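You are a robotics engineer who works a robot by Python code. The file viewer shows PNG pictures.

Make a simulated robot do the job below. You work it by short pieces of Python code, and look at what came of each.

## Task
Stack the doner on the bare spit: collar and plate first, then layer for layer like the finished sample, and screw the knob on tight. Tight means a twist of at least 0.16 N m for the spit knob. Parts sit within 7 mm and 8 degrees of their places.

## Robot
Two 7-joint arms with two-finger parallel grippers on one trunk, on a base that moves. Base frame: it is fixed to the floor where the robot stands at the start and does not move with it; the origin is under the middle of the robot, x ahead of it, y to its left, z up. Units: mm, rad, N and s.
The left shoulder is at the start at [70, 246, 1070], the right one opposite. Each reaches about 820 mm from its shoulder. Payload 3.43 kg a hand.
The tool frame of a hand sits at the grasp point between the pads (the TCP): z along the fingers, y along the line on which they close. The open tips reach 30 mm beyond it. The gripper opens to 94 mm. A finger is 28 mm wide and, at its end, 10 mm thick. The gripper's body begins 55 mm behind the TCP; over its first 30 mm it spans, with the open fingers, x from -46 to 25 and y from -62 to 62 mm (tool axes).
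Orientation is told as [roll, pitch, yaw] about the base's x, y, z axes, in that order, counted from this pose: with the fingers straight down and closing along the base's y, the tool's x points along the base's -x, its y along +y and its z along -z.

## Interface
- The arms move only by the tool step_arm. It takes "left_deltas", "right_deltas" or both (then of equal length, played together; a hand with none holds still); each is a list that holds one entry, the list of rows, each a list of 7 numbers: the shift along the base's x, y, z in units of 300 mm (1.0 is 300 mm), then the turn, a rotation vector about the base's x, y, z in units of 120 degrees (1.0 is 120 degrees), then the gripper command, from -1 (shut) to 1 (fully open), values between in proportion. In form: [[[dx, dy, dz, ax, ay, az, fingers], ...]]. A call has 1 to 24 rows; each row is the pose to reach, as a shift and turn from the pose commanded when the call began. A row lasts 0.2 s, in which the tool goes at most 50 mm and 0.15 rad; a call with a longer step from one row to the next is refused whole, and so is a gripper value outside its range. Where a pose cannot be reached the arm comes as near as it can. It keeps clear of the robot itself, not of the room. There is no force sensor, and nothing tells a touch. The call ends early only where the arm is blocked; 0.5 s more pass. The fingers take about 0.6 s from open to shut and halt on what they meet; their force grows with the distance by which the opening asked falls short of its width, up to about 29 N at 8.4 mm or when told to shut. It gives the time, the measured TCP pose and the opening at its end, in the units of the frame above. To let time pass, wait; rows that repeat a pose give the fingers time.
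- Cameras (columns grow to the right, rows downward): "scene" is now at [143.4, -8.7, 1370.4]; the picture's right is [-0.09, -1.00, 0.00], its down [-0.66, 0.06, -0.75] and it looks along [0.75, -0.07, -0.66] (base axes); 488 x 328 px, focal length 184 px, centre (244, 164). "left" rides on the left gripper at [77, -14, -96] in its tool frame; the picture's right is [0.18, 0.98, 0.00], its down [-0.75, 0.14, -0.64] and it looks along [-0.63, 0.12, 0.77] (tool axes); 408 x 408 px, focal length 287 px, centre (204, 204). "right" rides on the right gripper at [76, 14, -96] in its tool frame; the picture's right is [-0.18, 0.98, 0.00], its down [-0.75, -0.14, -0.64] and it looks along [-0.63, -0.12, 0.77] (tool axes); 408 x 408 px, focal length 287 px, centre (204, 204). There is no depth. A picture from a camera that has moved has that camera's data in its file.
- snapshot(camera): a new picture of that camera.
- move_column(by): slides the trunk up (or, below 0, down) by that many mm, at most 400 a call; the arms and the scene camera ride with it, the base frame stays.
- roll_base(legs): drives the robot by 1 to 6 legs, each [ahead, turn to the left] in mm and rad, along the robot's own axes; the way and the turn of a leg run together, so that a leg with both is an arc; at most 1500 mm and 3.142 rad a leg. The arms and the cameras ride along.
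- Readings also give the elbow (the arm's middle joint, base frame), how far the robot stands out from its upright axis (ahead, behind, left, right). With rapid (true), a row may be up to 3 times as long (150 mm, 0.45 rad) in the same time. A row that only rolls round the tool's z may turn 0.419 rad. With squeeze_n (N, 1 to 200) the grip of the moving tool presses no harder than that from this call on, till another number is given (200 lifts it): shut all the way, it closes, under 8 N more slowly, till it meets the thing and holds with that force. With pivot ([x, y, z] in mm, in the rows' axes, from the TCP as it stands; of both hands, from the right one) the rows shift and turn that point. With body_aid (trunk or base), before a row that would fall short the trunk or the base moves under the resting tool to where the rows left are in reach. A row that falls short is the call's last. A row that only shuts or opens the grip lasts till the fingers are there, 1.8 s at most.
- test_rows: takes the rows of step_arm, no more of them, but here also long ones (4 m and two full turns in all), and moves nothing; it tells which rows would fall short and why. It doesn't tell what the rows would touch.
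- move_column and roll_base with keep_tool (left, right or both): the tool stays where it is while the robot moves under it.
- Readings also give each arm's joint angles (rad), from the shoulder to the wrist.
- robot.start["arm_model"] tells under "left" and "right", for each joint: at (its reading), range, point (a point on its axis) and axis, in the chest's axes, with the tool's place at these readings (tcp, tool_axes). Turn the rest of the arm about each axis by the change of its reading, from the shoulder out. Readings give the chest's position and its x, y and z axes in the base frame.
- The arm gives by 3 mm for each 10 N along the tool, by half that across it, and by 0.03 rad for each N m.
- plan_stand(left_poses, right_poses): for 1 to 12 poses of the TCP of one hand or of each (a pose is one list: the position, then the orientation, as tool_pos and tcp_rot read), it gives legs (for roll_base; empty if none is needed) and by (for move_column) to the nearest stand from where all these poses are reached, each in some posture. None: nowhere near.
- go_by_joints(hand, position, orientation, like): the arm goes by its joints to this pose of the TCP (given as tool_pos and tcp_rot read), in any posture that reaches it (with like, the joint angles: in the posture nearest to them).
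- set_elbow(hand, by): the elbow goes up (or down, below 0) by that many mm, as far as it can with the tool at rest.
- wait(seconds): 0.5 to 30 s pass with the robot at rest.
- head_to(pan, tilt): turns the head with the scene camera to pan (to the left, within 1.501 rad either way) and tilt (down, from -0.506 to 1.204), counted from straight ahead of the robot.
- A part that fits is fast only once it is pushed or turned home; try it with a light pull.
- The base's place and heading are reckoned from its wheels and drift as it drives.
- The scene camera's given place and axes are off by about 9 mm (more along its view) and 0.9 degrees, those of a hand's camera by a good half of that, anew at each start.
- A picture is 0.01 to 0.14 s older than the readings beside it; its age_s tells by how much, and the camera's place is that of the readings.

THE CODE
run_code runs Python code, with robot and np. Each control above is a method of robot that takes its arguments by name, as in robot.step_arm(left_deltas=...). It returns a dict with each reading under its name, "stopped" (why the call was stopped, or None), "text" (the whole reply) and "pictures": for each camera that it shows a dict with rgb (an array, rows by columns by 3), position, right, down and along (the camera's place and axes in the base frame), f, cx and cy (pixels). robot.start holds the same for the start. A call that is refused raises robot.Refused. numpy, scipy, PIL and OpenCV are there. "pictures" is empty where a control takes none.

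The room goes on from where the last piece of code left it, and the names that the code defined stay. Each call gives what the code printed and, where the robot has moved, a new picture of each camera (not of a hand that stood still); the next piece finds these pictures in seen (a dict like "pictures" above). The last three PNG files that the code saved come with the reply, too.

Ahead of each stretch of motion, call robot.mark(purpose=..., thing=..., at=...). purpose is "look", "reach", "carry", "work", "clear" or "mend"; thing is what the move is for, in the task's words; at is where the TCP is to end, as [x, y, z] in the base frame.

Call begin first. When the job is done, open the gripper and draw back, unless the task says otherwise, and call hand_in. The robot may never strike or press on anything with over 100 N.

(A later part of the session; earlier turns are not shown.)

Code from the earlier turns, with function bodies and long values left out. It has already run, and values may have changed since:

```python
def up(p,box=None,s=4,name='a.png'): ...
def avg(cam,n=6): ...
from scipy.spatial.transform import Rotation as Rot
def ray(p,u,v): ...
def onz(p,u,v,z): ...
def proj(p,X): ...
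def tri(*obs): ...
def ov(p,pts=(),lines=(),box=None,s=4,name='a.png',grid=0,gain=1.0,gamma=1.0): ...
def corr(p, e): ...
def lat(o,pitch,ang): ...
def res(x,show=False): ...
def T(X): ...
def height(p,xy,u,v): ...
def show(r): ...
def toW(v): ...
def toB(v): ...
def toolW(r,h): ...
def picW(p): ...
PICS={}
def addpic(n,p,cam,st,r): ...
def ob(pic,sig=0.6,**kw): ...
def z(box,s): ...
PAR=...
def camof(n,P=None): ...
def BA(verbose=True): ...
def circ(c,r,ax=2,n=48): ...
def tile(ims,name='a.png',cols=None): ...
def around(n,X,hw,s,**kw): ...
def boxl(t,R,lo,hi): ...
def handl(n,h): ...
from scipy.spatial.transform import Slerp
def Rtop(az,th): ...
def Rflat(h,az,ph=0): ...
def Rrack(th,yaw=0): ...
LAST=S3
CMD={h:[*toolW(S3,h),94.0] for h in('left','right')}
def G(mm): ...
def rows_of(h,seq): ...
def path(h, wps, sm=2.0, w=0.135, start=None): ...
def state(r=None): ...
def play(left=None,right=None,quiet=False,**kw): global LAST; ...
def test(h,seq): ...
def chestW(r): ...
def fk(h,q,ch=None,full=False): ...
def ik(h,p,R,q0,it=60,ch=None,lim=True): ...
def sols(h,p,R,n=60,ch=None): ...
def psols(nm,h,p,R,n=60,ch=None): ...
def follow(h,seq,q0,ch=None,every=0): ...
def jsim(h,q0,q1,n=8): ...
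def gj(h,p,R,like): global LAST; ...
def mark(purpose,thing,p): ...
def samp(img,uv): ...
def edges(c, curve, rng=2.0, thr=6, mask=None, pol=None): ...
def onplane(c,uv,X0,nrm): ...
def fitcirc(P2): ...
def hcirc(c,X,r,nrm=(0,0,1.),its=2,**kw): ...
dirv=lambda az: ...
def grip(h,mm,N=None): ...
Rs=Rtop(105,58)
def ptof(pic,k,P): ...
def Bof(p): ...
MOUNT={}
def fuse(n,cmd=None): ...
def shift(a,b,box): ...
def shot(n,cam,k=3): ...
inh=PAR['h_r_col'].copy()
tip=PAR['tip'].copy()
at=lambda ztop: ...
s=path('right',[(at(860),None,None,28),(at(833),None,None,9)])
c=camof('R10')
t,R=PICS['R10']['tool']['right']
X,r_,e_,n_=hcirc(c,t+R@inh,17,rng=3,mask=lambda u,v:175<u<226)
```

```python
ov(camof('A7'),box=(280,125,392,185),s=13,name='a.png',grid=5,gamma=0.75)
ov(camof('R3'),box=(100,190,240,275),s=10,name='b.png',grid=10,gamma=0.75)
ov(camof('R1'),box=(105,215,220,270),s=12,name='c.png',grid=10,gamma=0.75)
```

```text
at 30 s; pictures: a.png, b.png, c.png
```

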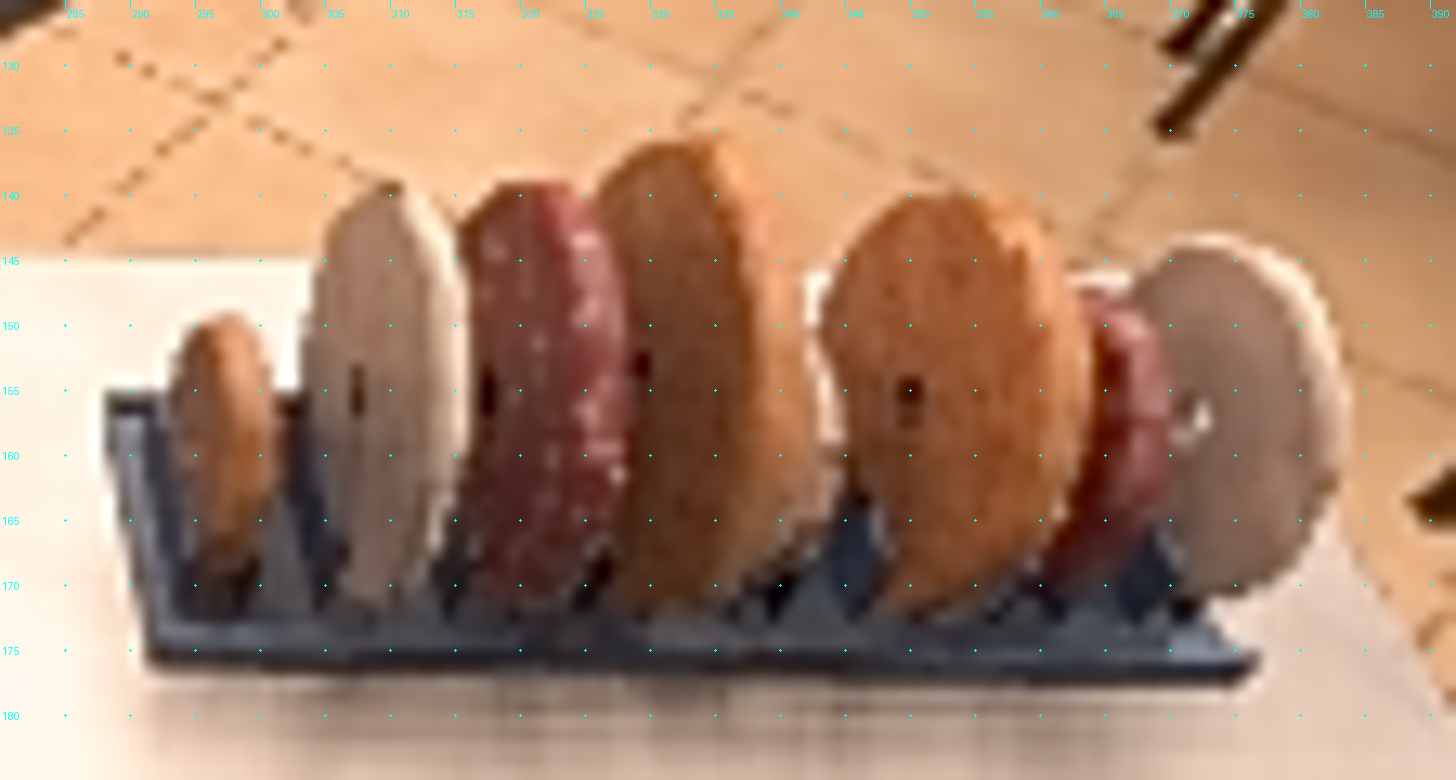

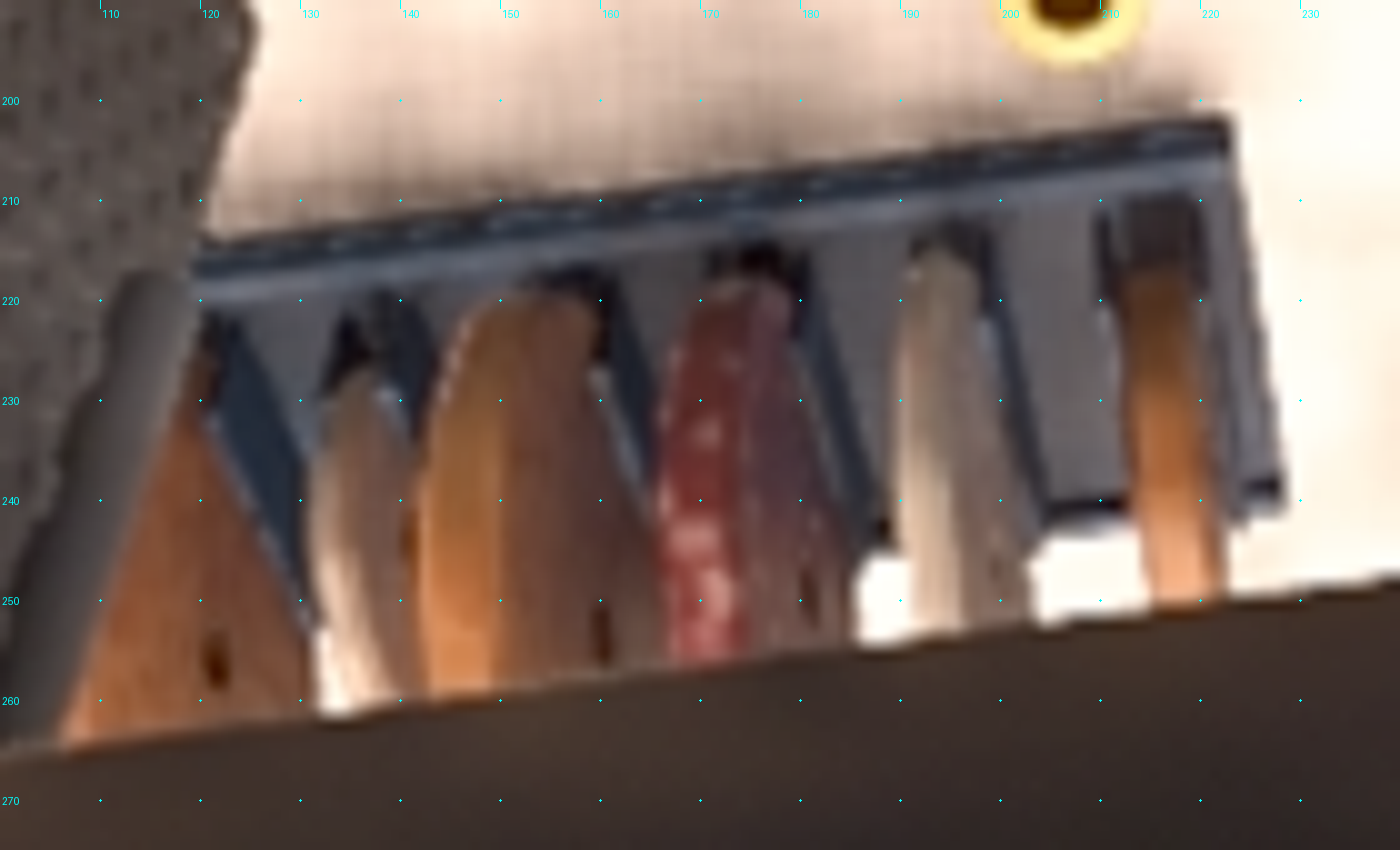

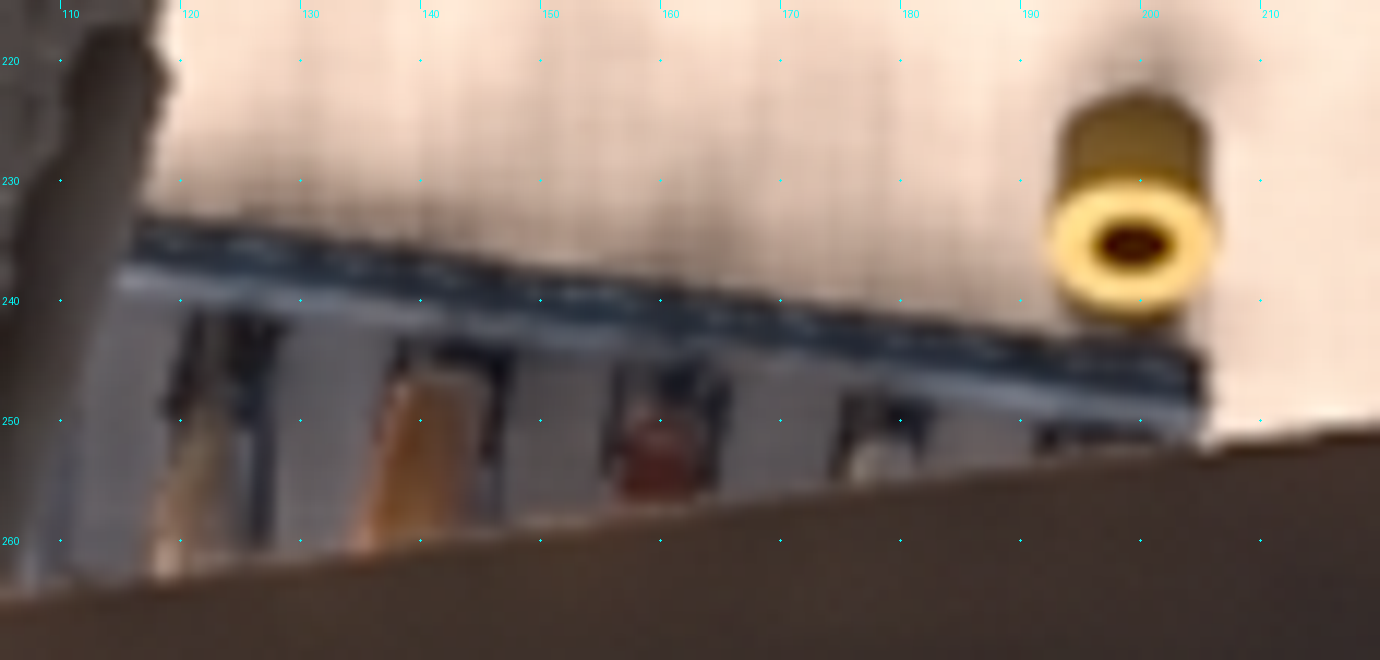

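```python
so=BA(False); print({k:PAR[k].round(1).tolist() for k in('tip','foot','tfl','ph','wh')},PAR['right'].round(4).tolist())
ZF=787
def Rfromtop(c,uv,n0,zf=ZF):
    o,d=ray(c,*uv); d2=np.array([d[0],d[2]]);d2/=np.linalg.norm(d2); nr=np.array([-d2[1],d2[0]])
    # line . nr = o.nr ; centre (n0,zf+R)
    return ((o[[0,2]]-[n0,zf])@nr)/(1+nr[1])
c=camof('A7')
SL={}
for nm,i,uv,th in[('R1',0,(297.3,149),16),('R2',1,(310,138.8),10),('R3',2,(321,138.8),18),('R4',3,(333,135.8),18),('R5',4,(343,148),10),('R6',5,(353,139.7),18),('R7',6,(364,147.3),18),('R8',7,(374,142.7),10)]:
    t_=-5-46*i; n0=879+0.0085*t_; R_=Rfromtop(c,uv,n0); SL[nm]=dict(c=np.array([n0,t_,ZF+R_]),R=R_,th=th); print(nm,round(R_,1))
c=camof('A3'); q=z((35,130),7)
for nm,i,uv,th in[('L1',0,q(1098,298),10),('L2',1,q(1003,217),18),('L3',2,q(915,271),18),('L4',3,q(848,321),18),('L5',4,q(740,208),10),('L6',5,q(660,295),16),('L7',6,q(590,265),18)]:
    t_=427+46*i; n0=724+0.0085*(t_-600); R_=Rfromtop(c,uv,n0); SL[nm]=dict(c=np.array([n0,t_,ZF+R_]),R=R_,th=th); print(nm,round(R_,1))
def sll(keys):
    Ls=[]
    for k in keys:
        d=SL[k]
        for s_ in(-1,1): Ls.append(circ(d['c']+[0,s_*d['th']/2,0],d['R'],1))
        Ls.append(circ(d['c']+[0,(1 if k[0]=='R' else -1)*d['th']/2,0],9,1))
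    return Ls
RK=[k for k in SL if k[0]=='R'];LK=[k for k in SL if k[0]=='L']
ov(camof('A7'),lines=sll(RK),box=(280,125,392,185),s=13,name='a.png',gamma=0.75)
ov(camof('L3'),lines=sll(LK),box=(160,30,400,180),s=6,name='b.png',gamma=0.75)
ov(camof('R8'),lines=sll(LK),box=(250,0,380,190),s=6,name='c.png',gamma=0.75)
```

```text
{'tip': [633.2, 248.4, 1142.7], 'foot': [633.0, 248.4, 805.5], 'tfl': [439.2, 828.2, 780.2], 'ph': [924.3, 414.1, 801.5], 'wh': [725.1, 605.2, 868.4]} [0.8244, 2.182, -6.1702, 0.0019, 0.0011, 0.0036]
R1 43.9
R2 69.5
R3 69.8
R4 77.3
R5 48.1
R6 68.8
R7 50.6
R8 62.3
L1 53.4
L2 79.4
L3 61.4
L4 44.2
L5 81.0
L6 52.1
L7 61.7
at 30 s; pictures: a.png, b.png, c.png
```

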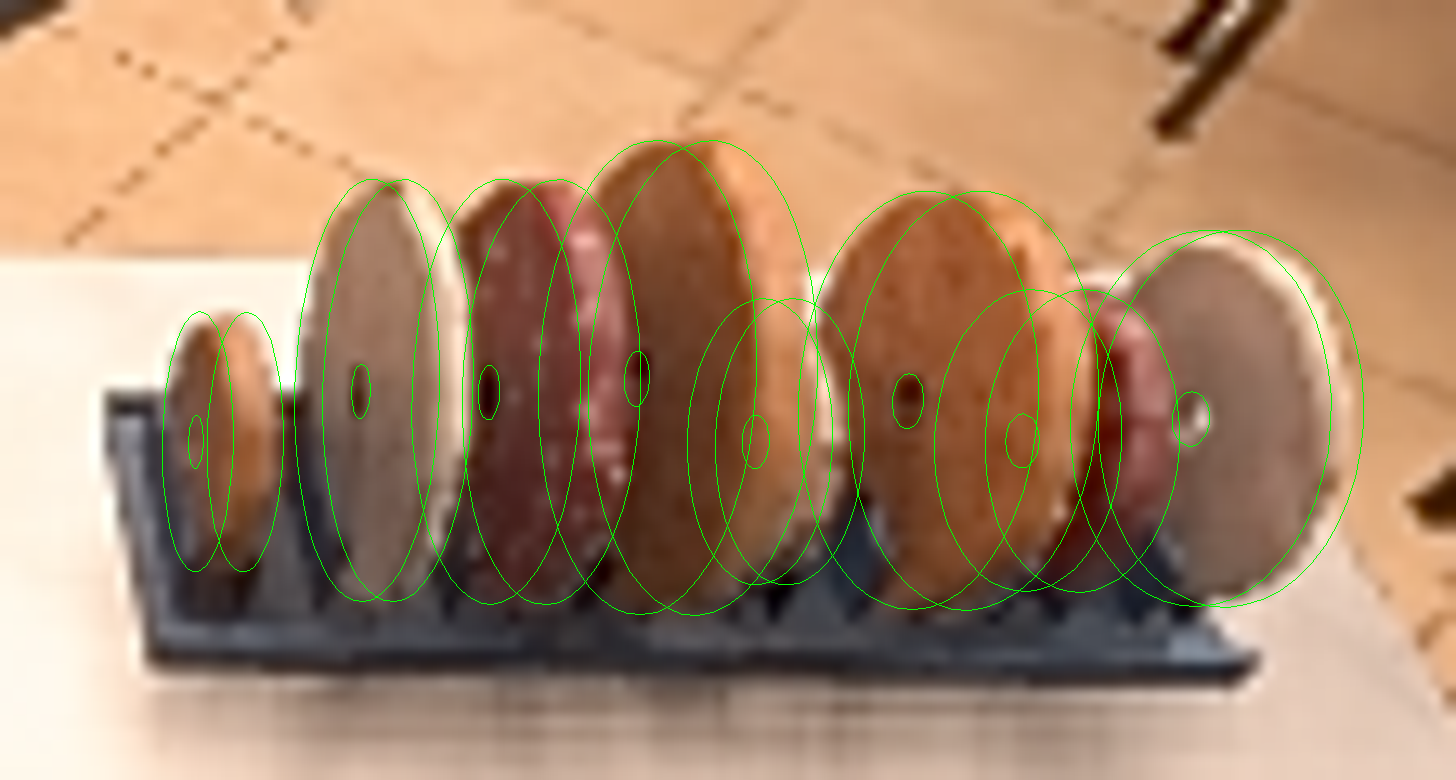

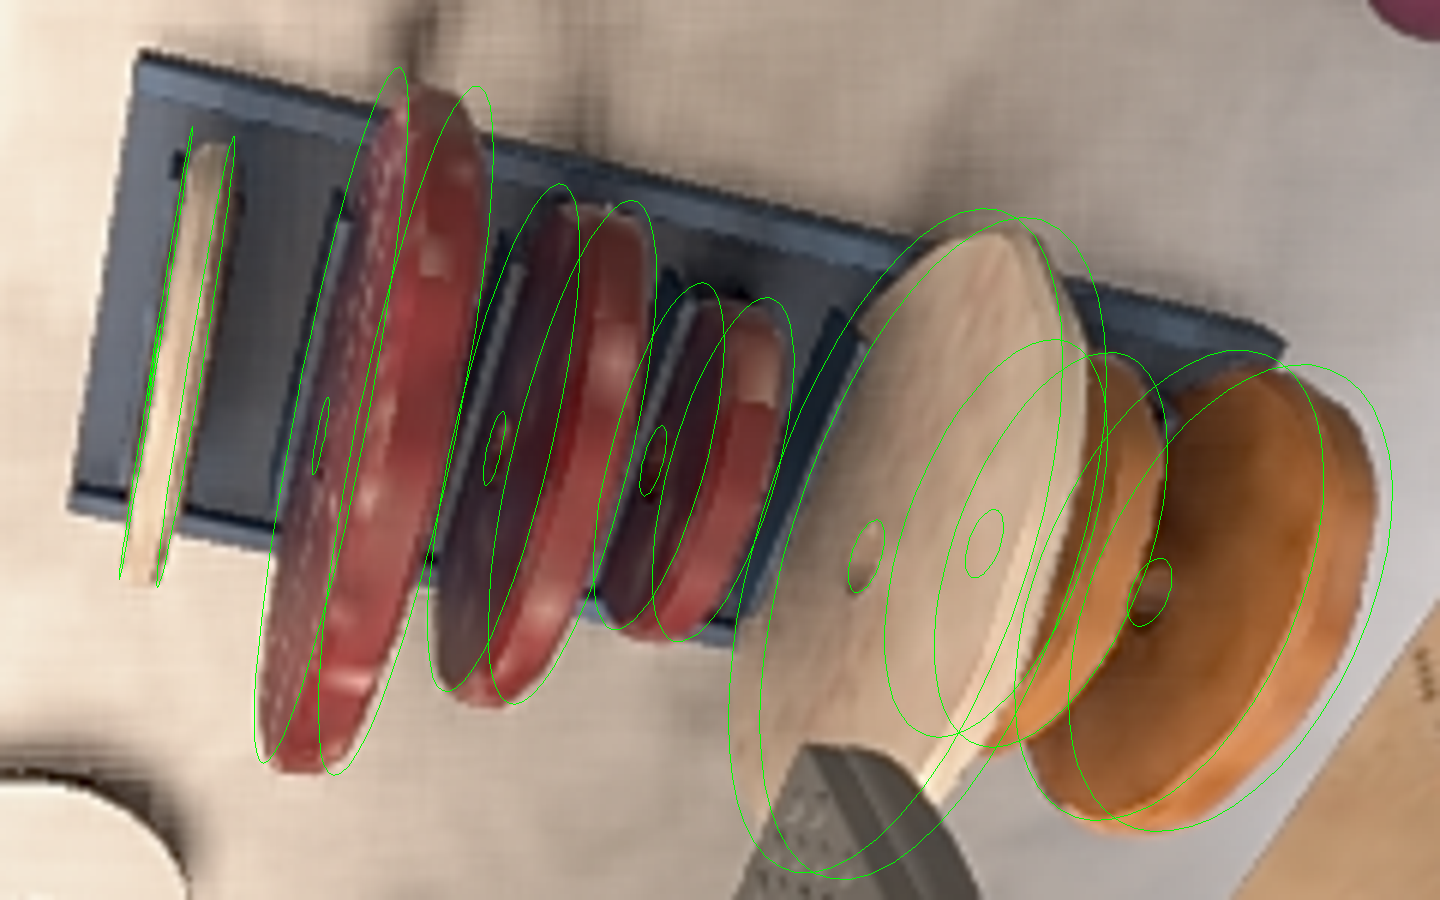

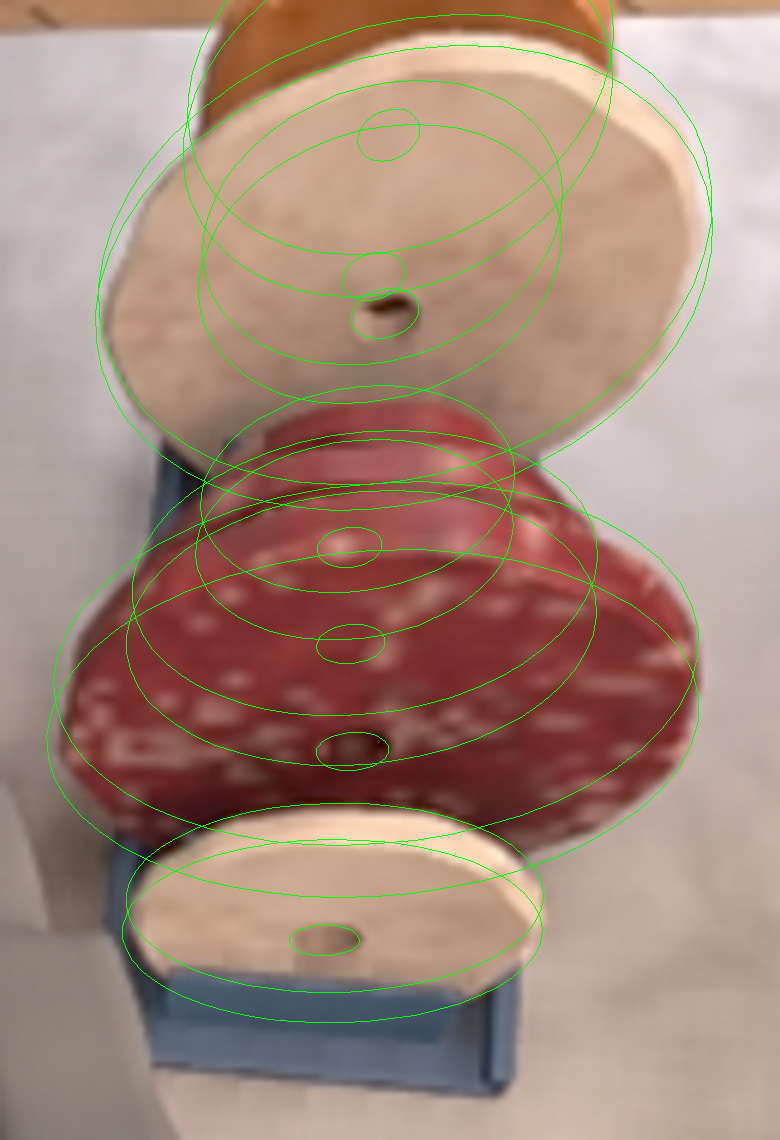

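```python
for k,R_ in dict(L4=43,R5=43,R1=43,R7=52,L1=52,L6=52,L3=61,R8=61,L7=61,R3=69.5,R2=69.5,R6=69.5,L2=78,L5=79,R4=78).items():
    SL[k]['R']=R_; SL[k]['c'][2]=ZF+R_+0.5
def gpose(k,th,rtip):
    R=Rrack(th,-0.5); return SL[k]['c']-R[:,2]*(rtip+30),R
CH=chestW(LAST)
p0=CMD['right'][0].copy()
pp,Rr=gpose('R5',50,135); pg,_=gpose('R5',50,24)
wR=[(p0+[0,0,2]-8*dirv(105),None,55,8),(p0+[0,0,45]-70*dirv(105),None,55,35),((690,-20,985),Slerp([0,1],Rot.from_matrix([Rs,Rr]))(0.45).as_matrix(),40),(pp,Rr,24)]
seq=path('right',wR)
Q=follow('right',seq,LAST['right_joint angles'],every=2); qR=Q[-1]
Rf=Rflat('right',88)
seq2=path('right',[(pg,),(pg+[-40,0,150],),((690,20,1130),Slerp([0,1],Rot.from_matrix([Rr,Rf]))(0.65).as_matrix()),((633,194,1165),Rf),((633,194,875),Rf)],start=(pp,Rr,24))
Q=follow('right',seq2,qR,every=3)
Rp=Rflat('left',18,28); ph=PAR['ph']
preL=ph-Rp[:,2]*150+[0,0,45]; print(preL)
qL,ok=ik('left',preL,Rp,[1.7,0.45,0.8,1.7,0.05,1.2,0.24]); print(ok,qL.round(2).tolist())
jsim('left',LAST['left_joint angles'],qL)
```

```text
0 ok [636. 234. 838.] [1.44, 0.6, 1.12, 1.58, -0.19, -0.76, 1.62] [ 512. -160. 1108.]
   2 ok [640. 220. 846.] [1.46, 0.64, 1.12, 1.6, -0.18, -0.8, 1.63] [ 507. -169. 1113.]
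   4 ok [652. 173. 879.] [1.56, 0.76, 1.1, 1.64, -0.17, -0.92, 1.67] [ 490. -199. 1136.]
   6 ok [663. 122. 908.] [1.73, 0.86, 1.04, 1.71, -0.29, -1.02, 1.71] [ 472. -221. 1170.]
   8 ok [672.  73. 934.] [1.89, 0.94, 0.98, 1.77, -0.46, -1.11, 1.72] [ 449. -239. 1197.]
   10 ok [682.  23. 961.] [2.04, 1.03, 0.94, 1.83, -0.62, -1.21, 1.71] [ 422. -257. 1213.]
   12 ok [692. -24. 981.] [2.14, 1.13, 0.92, 1.88, -0.8, -1.28, 1.64] [ 396. -272. 1216.]
   14 ok [705. -61. 973.] [2.15, 1.21, 0.9, 1.93, -1.06, -1.23, 1.54] [ 378. -283. 1206.]
   16 ok [718. -97. 963.] [2.15, 1.3, 0.88, 1.98, -1.35, -1.15, 1.42] [ 359. -294. 1191.]
   18 ok [ 731. -133.  952.] [2.12, 1.39, 0.86, 2.01, -1.66, -1.02, 1.29] [ 337. -303. 1174.]
   20 ok [ 744. -170.  942.] [2.07, 1.48, 0.83, 2.0, -1.99, -0.82, 1.16] [ 316. -309. 1158.]
   22 ok [ 751. -188.  937.] [2.04, 1.51, 0.81, 1.98, -2.18, -0.7, 1.12] [ 308. -311. 1152.]
   0 ok [ 760. -188.  929.] [2.02, 1.47, 0.8, 1.94, -2.2, -0.66, 1.15] [ 319. -308. 1157.]
   3 ok [ 827. -189.  890.] [1.88, 1.15, 0.78, 1.62, -2.3, -0.45, 1.32] [ 401. -277. 1174.]
   6 ok [ 797. -183. 1005.] [2.3, 1.34, 0.69, 1.84, -1.83, -0.73, 0.96] [ 343. -299. 1192.]
   9 ok [ 760. -118. 1054.] [2.42, 1.4, 0.75, 1.91, -1.24, -0.87, 0.72] [ 326. -304. 1190.]
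   12 ok [ 723.  -46. 1094.] [2.42, 1.39, 0.83, 1.94, -0.73, -0.93, 0.61] [ 328. -303. 1194.]
   15 ok [ 687.   32. 1131.] [2.33, 1.34, 0.91, 1.98, -0.27, -0.89, 0.48] [ 341. -298. 1201.]
   18 ok [ 650.  143. 1155.] [2.07, 1.17, 1.1, 2.07, 0.21, -0.7, 0.16] [ 390. -278. 1207.]
   21 ok [ 633.  194. 1094.] [1.7, 1.06, 1.26, 2.06, 0.47, -0.64, -0.24] [ 430. -259. 1164.]
   24 ok [633. 194. 962.] [1.36, 0.96, 1.26, 1.89, 0.53, -0.74, -0.54] [ 446. -241. 1104.]
   27 ok [633. 194. 875.] [1.17, 0.84, 1.26, 1.68, 0.58, -0.87, -0.66] [ 455. -217. 1060.]
[798.4 373.2 917. ]
True [1.85, 0.37, 0.82, 1.77, 0.12, 1.48, 0.17]
   [ 655.  430. 1183.] z [0.0, 0.0, -1.0] cam [ 578.  429. 1279.] wrist [ 655.  430. 1373.] elb [ 353.  574. 1403.]
   [ 688.  361. 1144.] z [0.08, -0.29, -0.95] cam [ 604.  381. 1232.] wrist [ 673.  416. 1325.] elb [ 383.  573. 1389.]
   [ 723.  305. 1118.] z [0.2, -0.51, -0.84] cam [ 630.  336. 1191.] wrist [ 685.  402. 1277.] elb [ 411.  571. 1371.]
   [ 760.  268. 1098.] z [0.37, -0.63, -0.68] cam [ 656.  296. 1156.] wrist [ 691.  388. 1228.] elb [ 436.  569. 1350.]
   [ 796.  253. 1077.] z [0.55, -0.64, -0.54] cam [ 683.  266. 1124.] wrist [ 691.  374. 1180.] elb [ 459.  568. 1327.]
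   [ 825.  261. 1050.] z [0.73, -0.52, -0.43] cam [ 709.  249. 1091.] wrist [ 685.  360. 1133.] elb [ 479.  566. 1300.]
   [ 839.  288. 1013.] z [0.87, -0.31, -0.39] cam [ 731.  245. 1053.] wrist [ 674.  347. 1088.] elb [ 496.  564. 1272.]
   [832. 328. 967.] z [0.91, -0.03, -0.41] cam [ 744.  254. 1010.] wrist [ 659.  334. 1045.] elb [ 509.  562. 1241.]
   [798. 373. 917.] z [0.84, 0.27, -0.47] cam [742. 274. 962.] wrist [ 639.  321. 1006.] elb [ 518.  560. 1209.]
at 30 s; pictures: none, as the robot has not moved
```

```python
def hand_boxes(h,op):
    s=1 if h=='right' else -1; B=[]
    I=np.eye(3);O=np.zeros(3)
    for sy in(-1,1):
        y=sorted([sy*op/2,sy*(op/2+10.5)]); B.append(('tip',O,I,(-14,y[0],10),(14,y[1],30)))
        y=sorted([sy*op/2,sy*(op/2+16)]); B.append(('finger',O,I,(-15,y[0],-55),(15,y[1],10)))
    B.append(('body',O,I,(-26,-50,-100),(25,50,-55)))
    B.append(('lug',O,I,(-46,-18,-105),(-25,18,-70)))
    mp,mR=MOUNT[h]; B.append(('cam',mp+mR@PAR[h][:3],mR,(-15,-15,-30),(15,15,3)))
    B.append(('stalk',O,I,(35,s*14-10,-135),(85,s*14+10,-105)))
    return B
def hl(n,h):
    t,R=PICS[n]['tool'][h]; Ls=[]
    for nm,o,Rb,lo,hi in hand_boxes(h,PICS[n]['op'][h]): Ls+=boxl(t+R@o,R@Rb,lo,hi)
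    return Ls+[circ(np.array([0,0,-120]),37)@R.T+t,circ(np.array([0,0,-190]),48)@R.T+t]
tile([ov(camof(n),lines=hl(n,'right'),box=b,s=6,name=None,gamma=.6) for n,b in[('A7',(240,25,365,145)),('A8',(220,45,345,165)),('A10',(215,130,340,250)),('A4',(305,110,430,230))]],cols=2)
for n,uv in[('A0',(252.8,74.6)),('A1',(252.2,95.8)),('A3',(248.3,87.5))]: ob(n,stop=uv)
ob('A0',cardf=(226.5,143.8),cardb=(233,135.3)); ob('L3',cardf=(124.7,143),cardb=(121,190)); ob('A3',cardb=(222.5,149.8))
so=BA(False); print({k:PAR[k].round(1).tolist() for k in('stop','cardf','cardb')})
```

```text
{'stop': [891.4, 215.2, 1147.5], 'cardf': [834.9, 333.1, 831.9], 'cardb': [946.8, 328.2, 820.4]}
at 30 s; pictures: a.png
```

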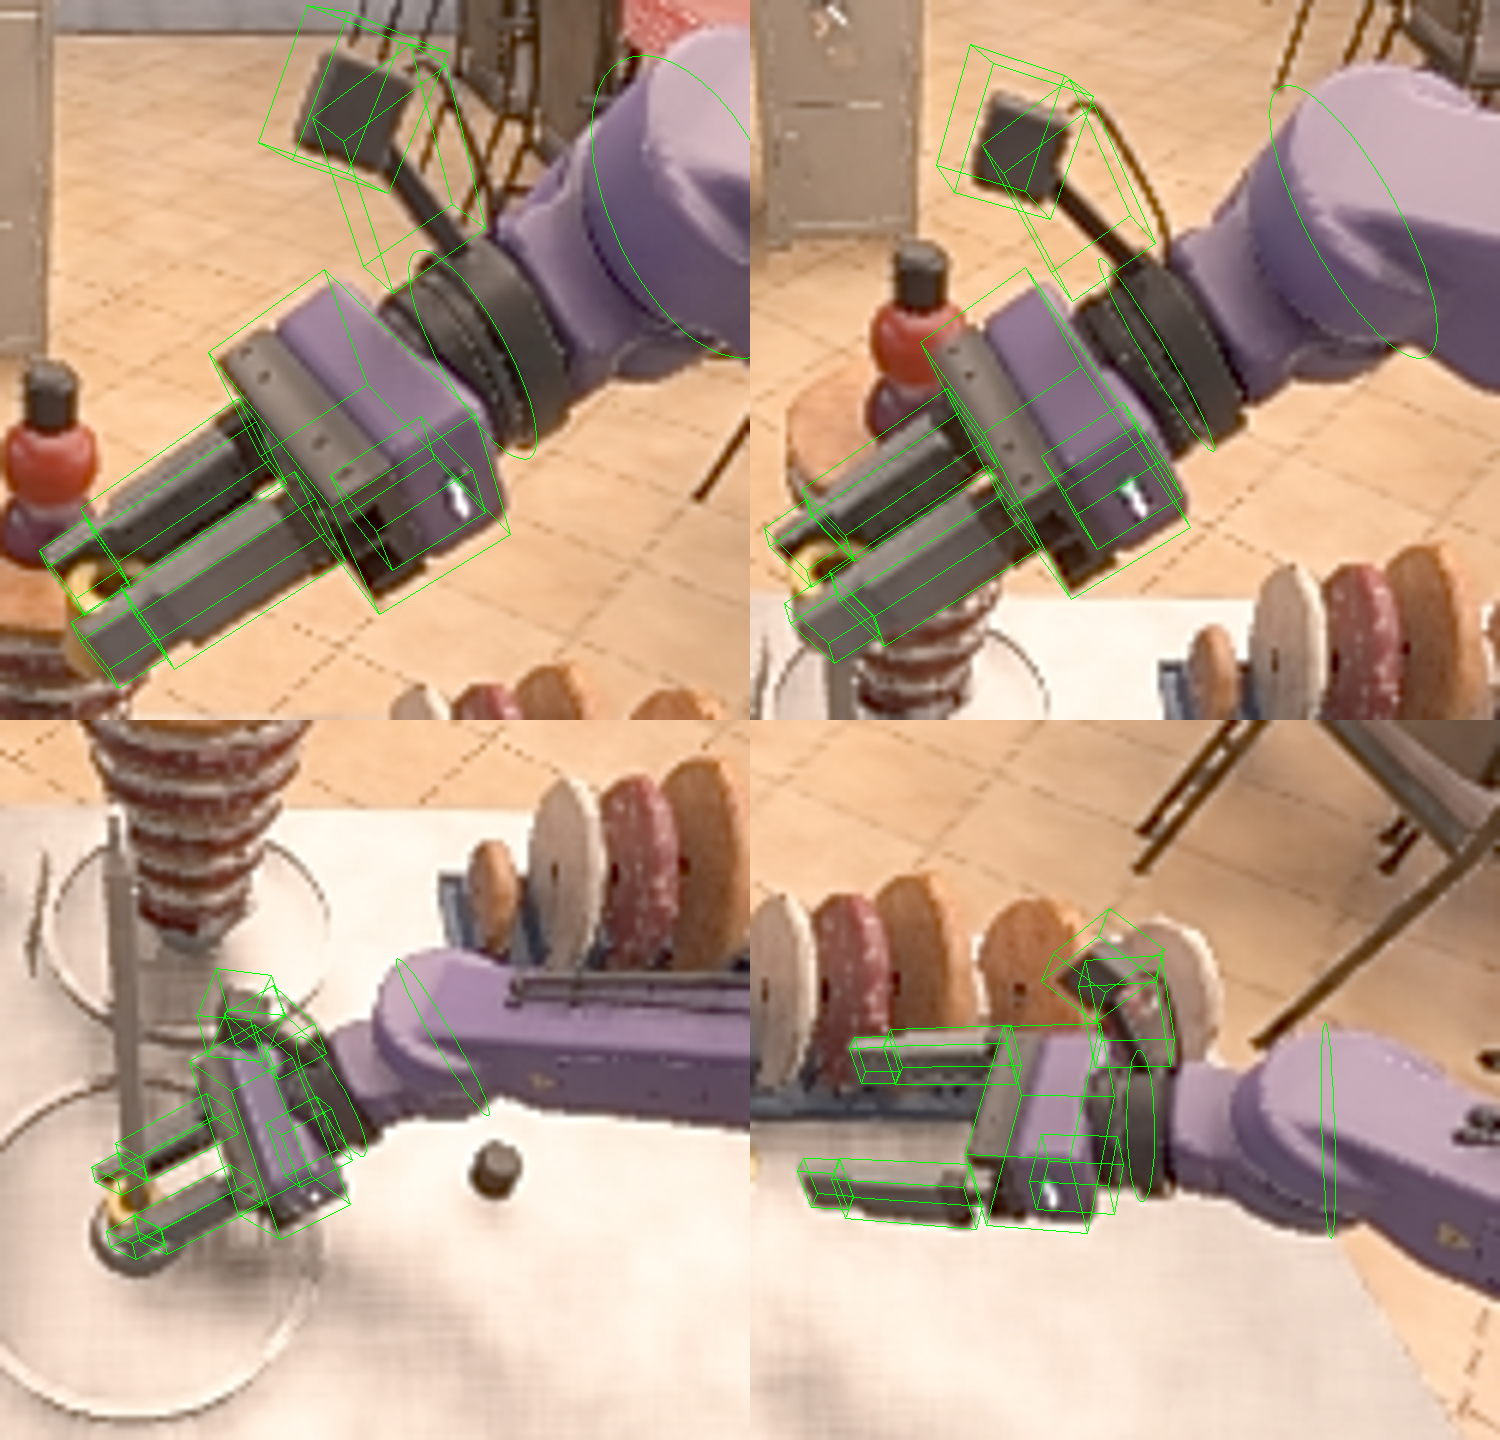

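```python
print('spit tray',hcirc(camof('R10'),np.r_[tip[:2],793],105,rng=6,mask=lambda u,v:v<225 and not(120<u<200 and v<100)))
print('sample tray R4',hcirc(camof('R4'),(881,216,793),110,rng=4))
print('sample tray A7',hcirc(camof('A7'),(881,216,793),108,rng=2,mask=lambda u,v:v>165))
print('sample tray L3',hcirc(camof('L3'),(881,216,793),110,rng=4,mask=lambda u,v:v<115))
ZT=780.2; SM=np.array([884,215.])
def sd_cyl(P,c,r,lo,hi,ax=2):
    ij=[k for k in range(3) if k!=ax]; a=np.linalg.norm(P[:,ij]-c,axis=1)-r; b=np.maximum(lo-P[:,ax],P[:,ax]-hi)
    return np.minimum(np.maximum(a,b),0)+np.hypot(np.maximum(a,0),np.maximum(b,0))
def sd_box(P,lo,hi):
    d=np.maximum(np.array(lo)-P,P-np.array(hi)); return np.minimum(d.max(1),0)+np.linalg.norm(np.maximum(d,0),axis=1)
GONE=set(); STACK=[(17,805,833)]
def obstacles():
    O={'table':lambda P:sd_box(P,(428,-412,750),(1030,828,ZT)),
       'spit':lambda P:sd_cyl(P,tip[:2],8.5,790,1143),'hub':lambda P:sd_cyl(P,tip[:2],25,780,806),'tray':lambda P:sd_cyl(P,tip[:2],113,780,794),
       'stack':lambda P:np.min([sd_cyl(P,tip[:2],*s) for s in STACK],0),
       'sample':lambda P:np.min([sd_cyl(P,SM,*s) for s in[(113,780,794),(25,780,835),(53,830,838),(46,838,880),(55,878,923),(64,920,966),(73,962,1010),(82,1005,1055),(32,1050,1150)]],0),
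       'card':lambda P:sd_box(P,(830,322,780),(965,338,832)),
       'plate':lambda P:sd_cyl(P,PAR['ph'][:2],52,PAR['ph'][2]-3,PAR['ph'][2]),'bar':lambda P:sd_box(P,(877,400,780),(968,428,PAR['ph'][2]-3)),
       'rackL':lambda P:np.minimum(sd_box(P,(663,403,780),(785,728,795)),sd_box(P,(682,415,780),(766,718,822))),
       'rackR':lambda P:np.minimum(sd_box(P,(818,-352,780),(940,19,795)),sd_box(P,(836,-338,780),(921,8,822))),
       'tomato':lambda P:np.linalg.norm(P-[519,530,800],axis=1)-28,'onion':lambda P:np.linalg.norm(P-[563,724,788],axis=1)-31,
       'knob':lambda P:sd_cyl(P,(676.3,20),16,780,808)}
    for k,d in SL.items(): O[k]=lambda P,d=d:sd_cyl(P,d['c'][[0,2]],d['R']+1.5,d['c'][1]-d['th']/2,d['c'][1]+d['th']/2,1)
    return {k:f for k,f in O.items() if k not in GONE}
def boxpts(lo,hi,st=6):
    g=np.meshgrid(*[np.linspace(a,b,max(2,int(np.ceil((b-a)/st))+1)) for a,b in zip(lo,hi)],indexing='ij'); P=np.stack([a.ravel() for a in g],1)
    return P[((P==np.array(lo))|(P==np.array(hi))).any(1)]
_hc={}
def handpts(h,op):
    key=(h,round(op))
    if key not in _hc:
        Ps=[];Ns=[]
        for nm,o,Rb,lo,hi in hand_boxes(h,key[1]):
            if nm=='cam': lo,hi=(-13,-13,-26),(13,13,3)
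            P=boxpts(lo,hi)@Rb.T+o; Ps.append(P);Ns+=[nm]*len(P)
        for zz in(-105,-120,-135,-150): P=circ(np.array([0,0,zz]),38,2,24);Ps.append(P);Ns+=['flange']*len(P)
        _hc[key]=(np.vstack(Ps),np.array(Ns))
    return _hc[key]
def clear(h,seq,q0,held=None,ign=(),lim=25,op=None,Qs=None,quiet=False):
    O={k:f for k,f in obstacles().items() if k not in ign}; q=np.array(q0,float); best={}; Q=[]; bad=[]
    for i,(p,R,g) in enumerate(seq):
        if Qs is not None: q=Qs[i]
        else:
            q,ok=ik(h,p,R,q)
            if not ok: bad.append(i)
        Q.append(q.copy()); pts=fk(h,q,None,True)[2]
        P,N=handpts(h,g if op is None else op); P=P@R.T+p; rr=np.zeros(len(P))
        fa=np.linspace(pts[5],pts[3],12); ua=np.linspace(pts[3],pts[1],8)
        P=np.vstack([P,fa,ua]);N=np.r_[N,['wrist']+['forearm']*11+['upper']*8];rr=np.r_[rr,[48]*12,[60]*8]
        if held is not None: P=np.vstack([P,held@R.T+p]);N=np.r_[N,['held']*len(held)];rr=np.r_[rr,np.zeros(len(held))]
        for k,f in O.items():
            d=f(P)-rr
            for nm in set(N[d<lim]):
                m=d[N==nm].min()
                if m<best.get((k,nm),(99,))[0]: best[(k,nm)]=(m,i)
    Q=np.array(Q)
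    if not quiet:
        print(h,len(seq),'rows; IK fails',bad,'| near:',', '.join('%s-%s %.0f@%d'%(k[0],k[1],*v) for k,v in sorted(best.items(),key=lambda a:a[1][0])))
        print('   q end',Q[-1].round(2).tolist(),'q6 range',Q[:,5].min().round(2),Q[:,5].max().round(2),'q5',Q[:,4].min().round(2),Q[:,4].max().round(2),'q7',Q[:,6].min().round(2),Q[:,6].max().round(2),'q4max',Q[:,3].max().round(2),'max dq',np.abs(np.diff(Q,axis=0)).max().round(2) if len(Q)>1 else 0)
    return Q
def jseq(h,q0,q1,n=20,g=94):
    Qs=np.linspace(q0,q1,n); return [(*fk(h,q),g) for q in Qs],Qs
Q=clear('right',path('right',wR),LAST['right_joint angles'])
for az in(12,15,18):
    Rp=Rflat('left',az,28); tipc=np.array([903,385.5,PAR['ph'][2]-3]); gpL=tipc-Rp[:,2]*30
    for up_,bk,f_ in[(70,25,34),(120,20,45)]:
        Rq=Rflat('left',az,f_); preL=gpL-bk*dirv(az)+[0,0,up_]
        qL,ok=ik('left',preL,Rq,[1.6,0.29,0.87,1.5,-2.42,-1.23,-2.23]); print(az,up_,ok,qL.round(2).tolist())
        sq,Qs=jseq('left',LAST['left_joint angles'],qL); clear('left',sq,qL,Qs=Qs,lim=40)
        clear('left',path('left',[(gpL-20*dirv(az)+[0,0,8],Rp,14),(gpL,Rp,14)],start=(preL,Rq,94)),qL,ign=('plate',),lim=20,op=14)
```

```text
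spit tray (array([632.3, 249.9, 793. ]), np.float64(108.37007139651212), np.float64(0.052937298204199124), 27)
sample tray R4 (array([892.2, 223.8, 793. ]), np.float64(115.90123979750675), np.float64(0.08373108082339797), 23)
sample tray A7 (array([888.5, 215.5, 793. ]), np.float64(111.0966116438325), np.float64(0.6007997276540848), 24)
sample tray L3 (array([892.8, 211.9, 793. ]), np.float64(114.34116614175247), np.float64(0.10020351649229298), 16)
right 23 rows; IK fails [] | near: stack-tip -13@0, stack-finger -6@0, spit-tip -5@0, spit-finger -5@0, hub-tip 4@0, hub-finger 14@0, tray-tip 16@0
   q end [2.04, 1.51, 0.81, 1.98, -2.18, -0.7, 1.12] q6 range -1.28 -0.7 q5 -2.18 -0.17 q7 1.12 1.72 q4max 2.01 max dq 0.17
12 70 True [1.73, 0.37, 0.87, 1.51, -2.26, -1.13, -2.44]
left 20 rows; IK fails [] | near: sample-cam 12@18, card-finger 16@19, card-tip 18@19, sample-stalk 28@18, L1-lug 37@19, plate-tip 38@19, L1-body 38@19, table-tip 38@19
   q end [1.73, 0.37, 0.87, 1.51, -2.26, -1.13, -2.44] q6 range -1.69 -1.13 q5 -2.26 -0.0 q7 -2.44 1.02 q4max 1.67 max dq 0.18
left 6 rows; IK fails [] | near: bar-tip 1@5, table-tip 3@5, bar-finger 5@5, card-body 6@5, table-finger 8@5, table-body 14@5, L1-lug 16@5, card-finger 16@5, rackL-body 17@5
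   q end [1.52, 0.25, 0.83, 1.24, -2.5, -1.07, -2.28] q6 range -1.15 -1.07 q5 -2.5 -2.28 q7 -2.42 -2.27 q4max 1.5 max dq 0.08
12 120 True [1.88, 0.38, 0.89, 1.49, -1.85, -1.05, -2.79]
left 20 rows; IK fails [] | near: sample-cam -2@19, sample-stalk 10@19
   q end [1.88, 0.38, 0.89, 1.49, -1.85, -1.05, -2.79] q6 range -1.69 -1.05 q5 -1.85 -0.0 q7 -2.79 1.02 q4max 1.67 max dq 0.2
left 6 rows; IK fails [] | near: sample-cam -0@0, bar-tip 1@5, table-tip 3@5, bar-finger 5@5, card-body 6@5, table-finger 8@5, sample-stalk 11@0, table-body 14@5, L1-lug 16@5, card-finger 16@5, rackL-body 17@5
   q end [1.54, 0.23, 0.78, 1.24, -2.48, -1.06, -2.26] q6 range -1.11 -1.04 q5 -2.48 -1.9 q7 -2.74 -2.25 q4max 1.49 max dq 0.19
15 70 True [1.72, 0.34, 0.89, 1.48, -2.21, -1.19, -2.41]
left 20 rows; IK fails [] | near: sample-cam 6@18, card-finger 12@19, card-tip 14@19, sample-stalk 22@18, table-tip 38@19, plate-tip 39@19, L1-lug 40@19
   q end [1.72, 0.34, 0.89, 1.48, -2.21, -1.19, -2.41] q6 range -1.69 -1.19 q5 -2.21 -0.0 q7 -2.41 1.02 q4max 1.67 max dq 0.18
left 6 rows; IK fails [] | near: bar-tip 2@5, card-body 2@5, table-tip 3@5, bar-finger 6@5, table-finger 8@5, card-finger 12@4, table-body 14@5, sample-cam 15@0
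   q end [1.51, 0.22, 0.83, 1.21, -2.44, -1.12, -2.27] q6 range -1.2 -1.12 q5 -2.44 -2.22 q7 -2.4 -2.26 q4max 1.47 max dq 0.08
15 120 True [1.86, 0.36, 0.92, 1.46, -1.82, -1.11, -2.74]
left 20 rows; IK fails [] | near: sample-cam -9@19, sample-stalk 3@19
   q end [1.86, 0.36, 0.92, 1.46, -1.82, -1.11, -2.74] q6 range -1.69 -1.11 q5 -1.82 -0.0 q7 -2.74 1.02 q4max 1.67 max dq 0.2
left 6 rows; IK fails [] | near: sample-cam -8@0, bar-tip 2@5, card-body 2@5, table-tip 3@5, sample-stalk 4@0, bar-finger 6@5, table-finger 8@5, card-finger 12@4, table-body 14@5
   q end [1.54, 0.2, 0.78, 1.21, -2.42, -1.11, -2.24] q6 range -1.15 -1.1 q5 -2.42 -1.88 q7 -2.7 -2.23 q4max 1.46 max dq 0.18
18 70 True [1.7, 0.32, 0.91, 1.45, -2.16, -1.25, -2.39]
left 20 rows; IK fails [] | near: sample-cam 0@17, card-finger 8@19, card-tip 11@19, sample-stalk 16@18, table-tip 38@19, sample-tip 38@19, plate-tip 39@19
   q end [1.7, 0.32, 0.91, 1.45, -2.16, -1.25, -2.39] q6 range -1.69 -1.25 q5 -2.16 -0.0 q7 -2.39 1.02 q4max 1.67 max dq 0.18
left 6 rows; IK fails [] | near: card-body -2@5, bar-tip 2@5, table-tip 3@5, sample-cam 7@0, bar-finger 7@5, table-finger 8@5, card-finger 8@5, table-body 14@5, sample-stalk 18@0, card-tip 19@2
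   q end [1.5, 0.2, 0.84, 1.18, -2.38, -1.17, -2.26] q6 range -1.25 -1.17 q5 -2.38 -2.17 q7 -2.37 -2.24 q4max 1.44 max dq 0.08
18 120 True [1.84, 0.34, 0.94, 1.43, -1.8, -1.17, -2.7]
left 20 rows; IK fails [] | near: sample-cam -17@19, sample-stalk -3@19
   q end [1.84, 0.34, 0.94, 1.43, -1.8, -1.17, -2.7] q6 range -1.69 -1.17 q5 -1.8 -0.0 q7 -2.7 1.02 q4max 1.67 max dq 0.2
left 6 rows; IK fails [] | near: sample-cam -15@0, sample-stalk -3@0, card-body -2@5, bar-tip 2@5, table-tip 3@5, bar-finger 7@5, table-finger 8@5, card-finger 8@5, table-body 14@5
   q end [1.53, 0.17, 0.78, 1.18, -2.35, -1.15, -2.23] q6 range -1.2 -1.15 q5 -2.35 -1.85 q7 -2.66 -2.22 q4max 1.44 max dq 0.16
at 30 s; pictures: none, as the robot has not moved
```

```python
SM=np.array([888,215.])
mark('clear','collar',p0+[0,0,45]-70*dirv(105))
grip('right',55)
pp,Rr=gpose('R5',50,135)
mark('reach','smallest white slice',pp)
wR=[(p0+[0,0,45]-70*dirv(105),None,55,30),((690,-20,985),Slerp([0,1],Rot.from_matrix([Rs,Rr]))(0.45).as_matrix(),40),(pp,Rr,22)]
seq=path('right',wR); clear('right',seq,LAST['right_joint angles'])
r=play(right=seq)
shot('R11','right');shot('A11','scene',4)
ov(camof('R11'),lines=sll(['R4','R5','R6']),box=(0,0,408,290),s=3.5,name='a.png',grid=20,gamma=.75)
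ov(camof('A11'),box=(195,130,325,255),s=7,name='b.png')
```

```text
left tcp [ 654.7  430.3 1181.8] err [-0.1 -0.   0.1] [0.0, 0.0, 0.0] open 94.0 q [2.831, 0.415, 0.508, 1.667, -0.002, -1.686, 1.021] elbow [ 351.5  574.5 1401.5]
  right tcp [634.9 236.2 839.2] err [-1.1  1.   1.2] [-0.001, -0.004, -0.001] open 54.5 q [1.445, 0.595, 1.121, 1.587, -0.195, -0.754, 1.623] elbow [ 512.7 -157.6 1106.6]
  t 30.1 chest z 1152.6
right 21 rows; IK fails [] | near: hub-tip 9@0, stack-tip 10@0, stack-finger 13@0, spit-tip 19@0, spit-finger 19@0, hub-finger 20@0, tray-tip 20@0
   q end [2.04, 1.51, 0.81, 1.98, -2.18, -0.7, 1.12] q6 range -1.27 -0.7 q5 -2.18 -0.16 q7 1.12 1.72 q4max 2.01 max dq 0.18
  left tcp [ 654.9  430.1 1181.7] err [ 0.1 -0.2  0. ] [0.0, 0.0, 0.0] open 94.0 q [2.831, 0.415, 0.508, 1.665, 0.0, -1.688, 1.021] elbow [ 351.5  574.5 1401.5]
  right tcp [ 750.7 -186.6  936.6] err [-0.3  1.3  0. ] [0.0, 0.002, 0.003] open 22.1 q [2.073, 1.51, 0.785, 1.977, -2.168, -0.705, 1.114] elbow [ 310.1 -311.9 1151.8]
  t 35.2 chest z 1152.1
at 35 s; pictures: scene, right, a.png, b.png
```

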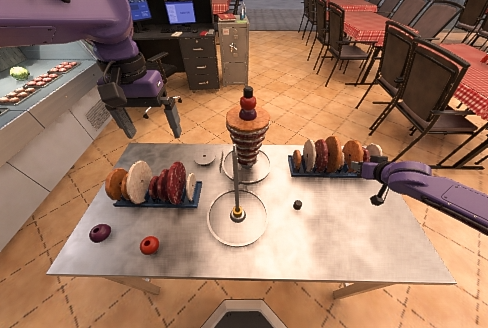

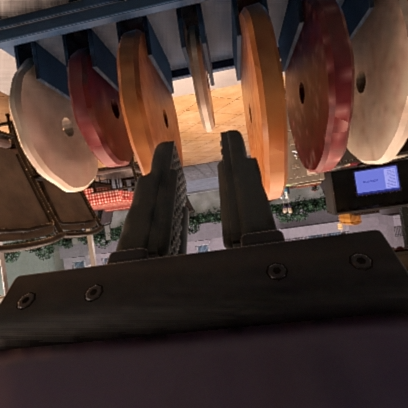

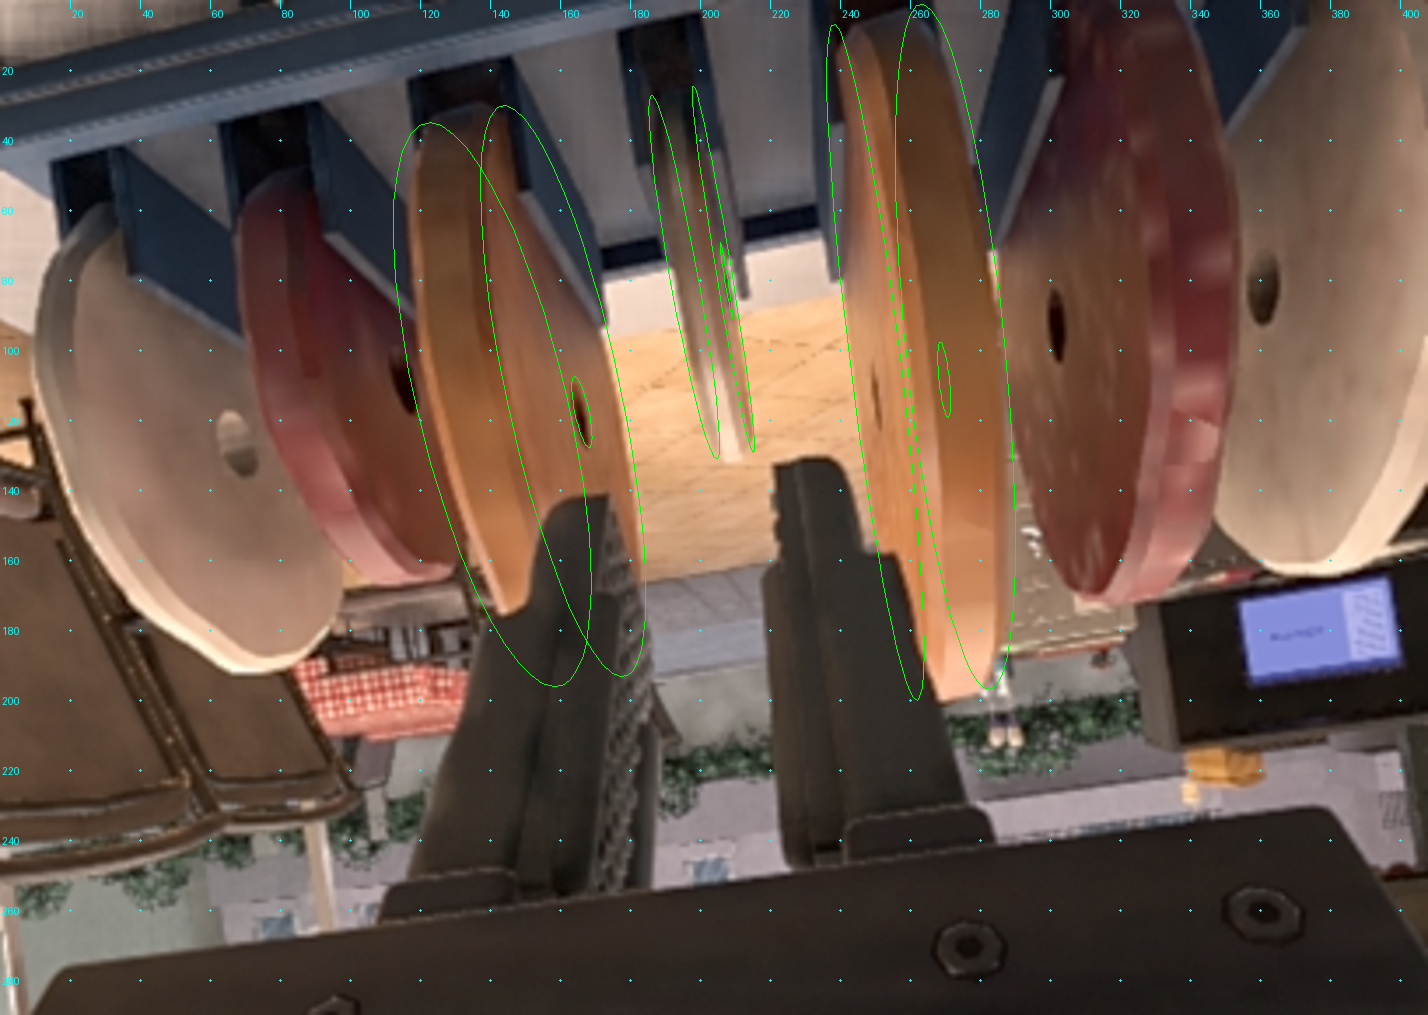

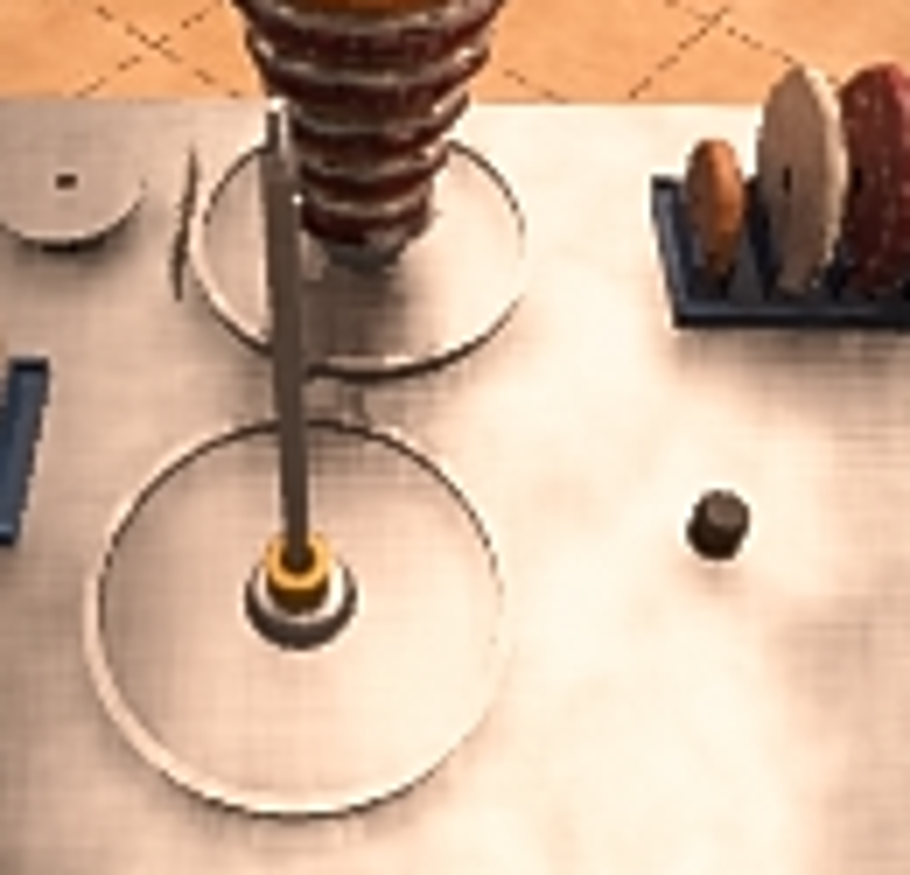

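```python
CH=chestW(LAST)
preL=np.array([815,400,930.]); Rq=Rflat('left',4,30)
qL,ok=ik('left',preL,Rq,[1.8,0.4,0.87,1.5,-2.2,-1.1,-2.45]); print(ok,qL.round(2).tolist())
sq,Qs=jseq('left',LAST['left_joint angles'],qL,30); clear('left',sq,qL,Qs=Qs,lim=60); jsim('left',LAST['left_joint angles'],qL)
```

```text
True [1.91, 0.58, 0.79, 1.82, -2.44, -1.09, -2.42]
left 30 rows; IK fails [] | near: L1-finger 14@29, L2-lug 22@28, L1-body 23@29, L1-tip 28@29, L2-body 38@27, L2-finger 43@25, L2-tip 43@25, L2-flange 44@29, rackL-finger 55@29, L1-lug 58@29
   q end [1.91, 0.58, 0.79, 1.82, -2.44, -1.09, -2.42] q6 range -1.69 -1.09 q5 -2.44 0.0 q7 -2.42 1.02 q4max 1.82 max dq 0.12
   [ 655.  429. 1183.] z [0.0, -0.0, -1.0] cam [ 577.  428. 1279.] wrist [ 654.  429. 1373.] elb [ 352.  573. 1402.]
   [ 685.  457. 1141.] z [0.07, 0.17, -0.98] cam [ 609.  475. 1236.] wrist [ 671.  424. 1328.] elb [ 379.  579. 1387.]
   [ 715.  477. 1104.] z [0.17, 0.31, -0.93] cam [ 656.  510. 1207.] wrist [ 682.  418. 1281.] elb [ 404.  584. 1368.]
   [ 744.  489. 1071.] z [0.29, 0.4, -0.87] cam [ 710.  521. 1184.] wrist [ 688.  412. 1235.] elb [ 426.  589. 1348.]
   [ 771.  490. 1040.] z [0.43, 0.44, -0.79] cam [ 760.  502. 1162.] wrist [ 690.  407. 1190.] elb [ 445.  594. 1324.]
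   [ 794.  481. 1011.] z [0.57, 0.42, -0.71] cam [ 793.  458. 1132.] wrist [ 686.  402. 1146.] elb [ 461.  599. 1299.]
   [810. 462. 983.] z [0.69, 0.34, -0.63] cam [ 799.  403. 1090.] wrist [ 678.  397. 1103.] elb [ 474.  603. 1273.]
   [818. 434. 956.] z [0.8, 0.22, -0.56] cam [ 778.  351. 1038.] wrist [ 666.  393. 1063.] elb [ 484.  608. 1245.]
   [815. 400. 930.] z [0.86, 0.06, -0.5] cam [737. 317. 978.] wrist [ 651.  388. 1025.] elb [ 491.  613. 1217.]
at 35 s; pictures: none, as the robot has not moved
```

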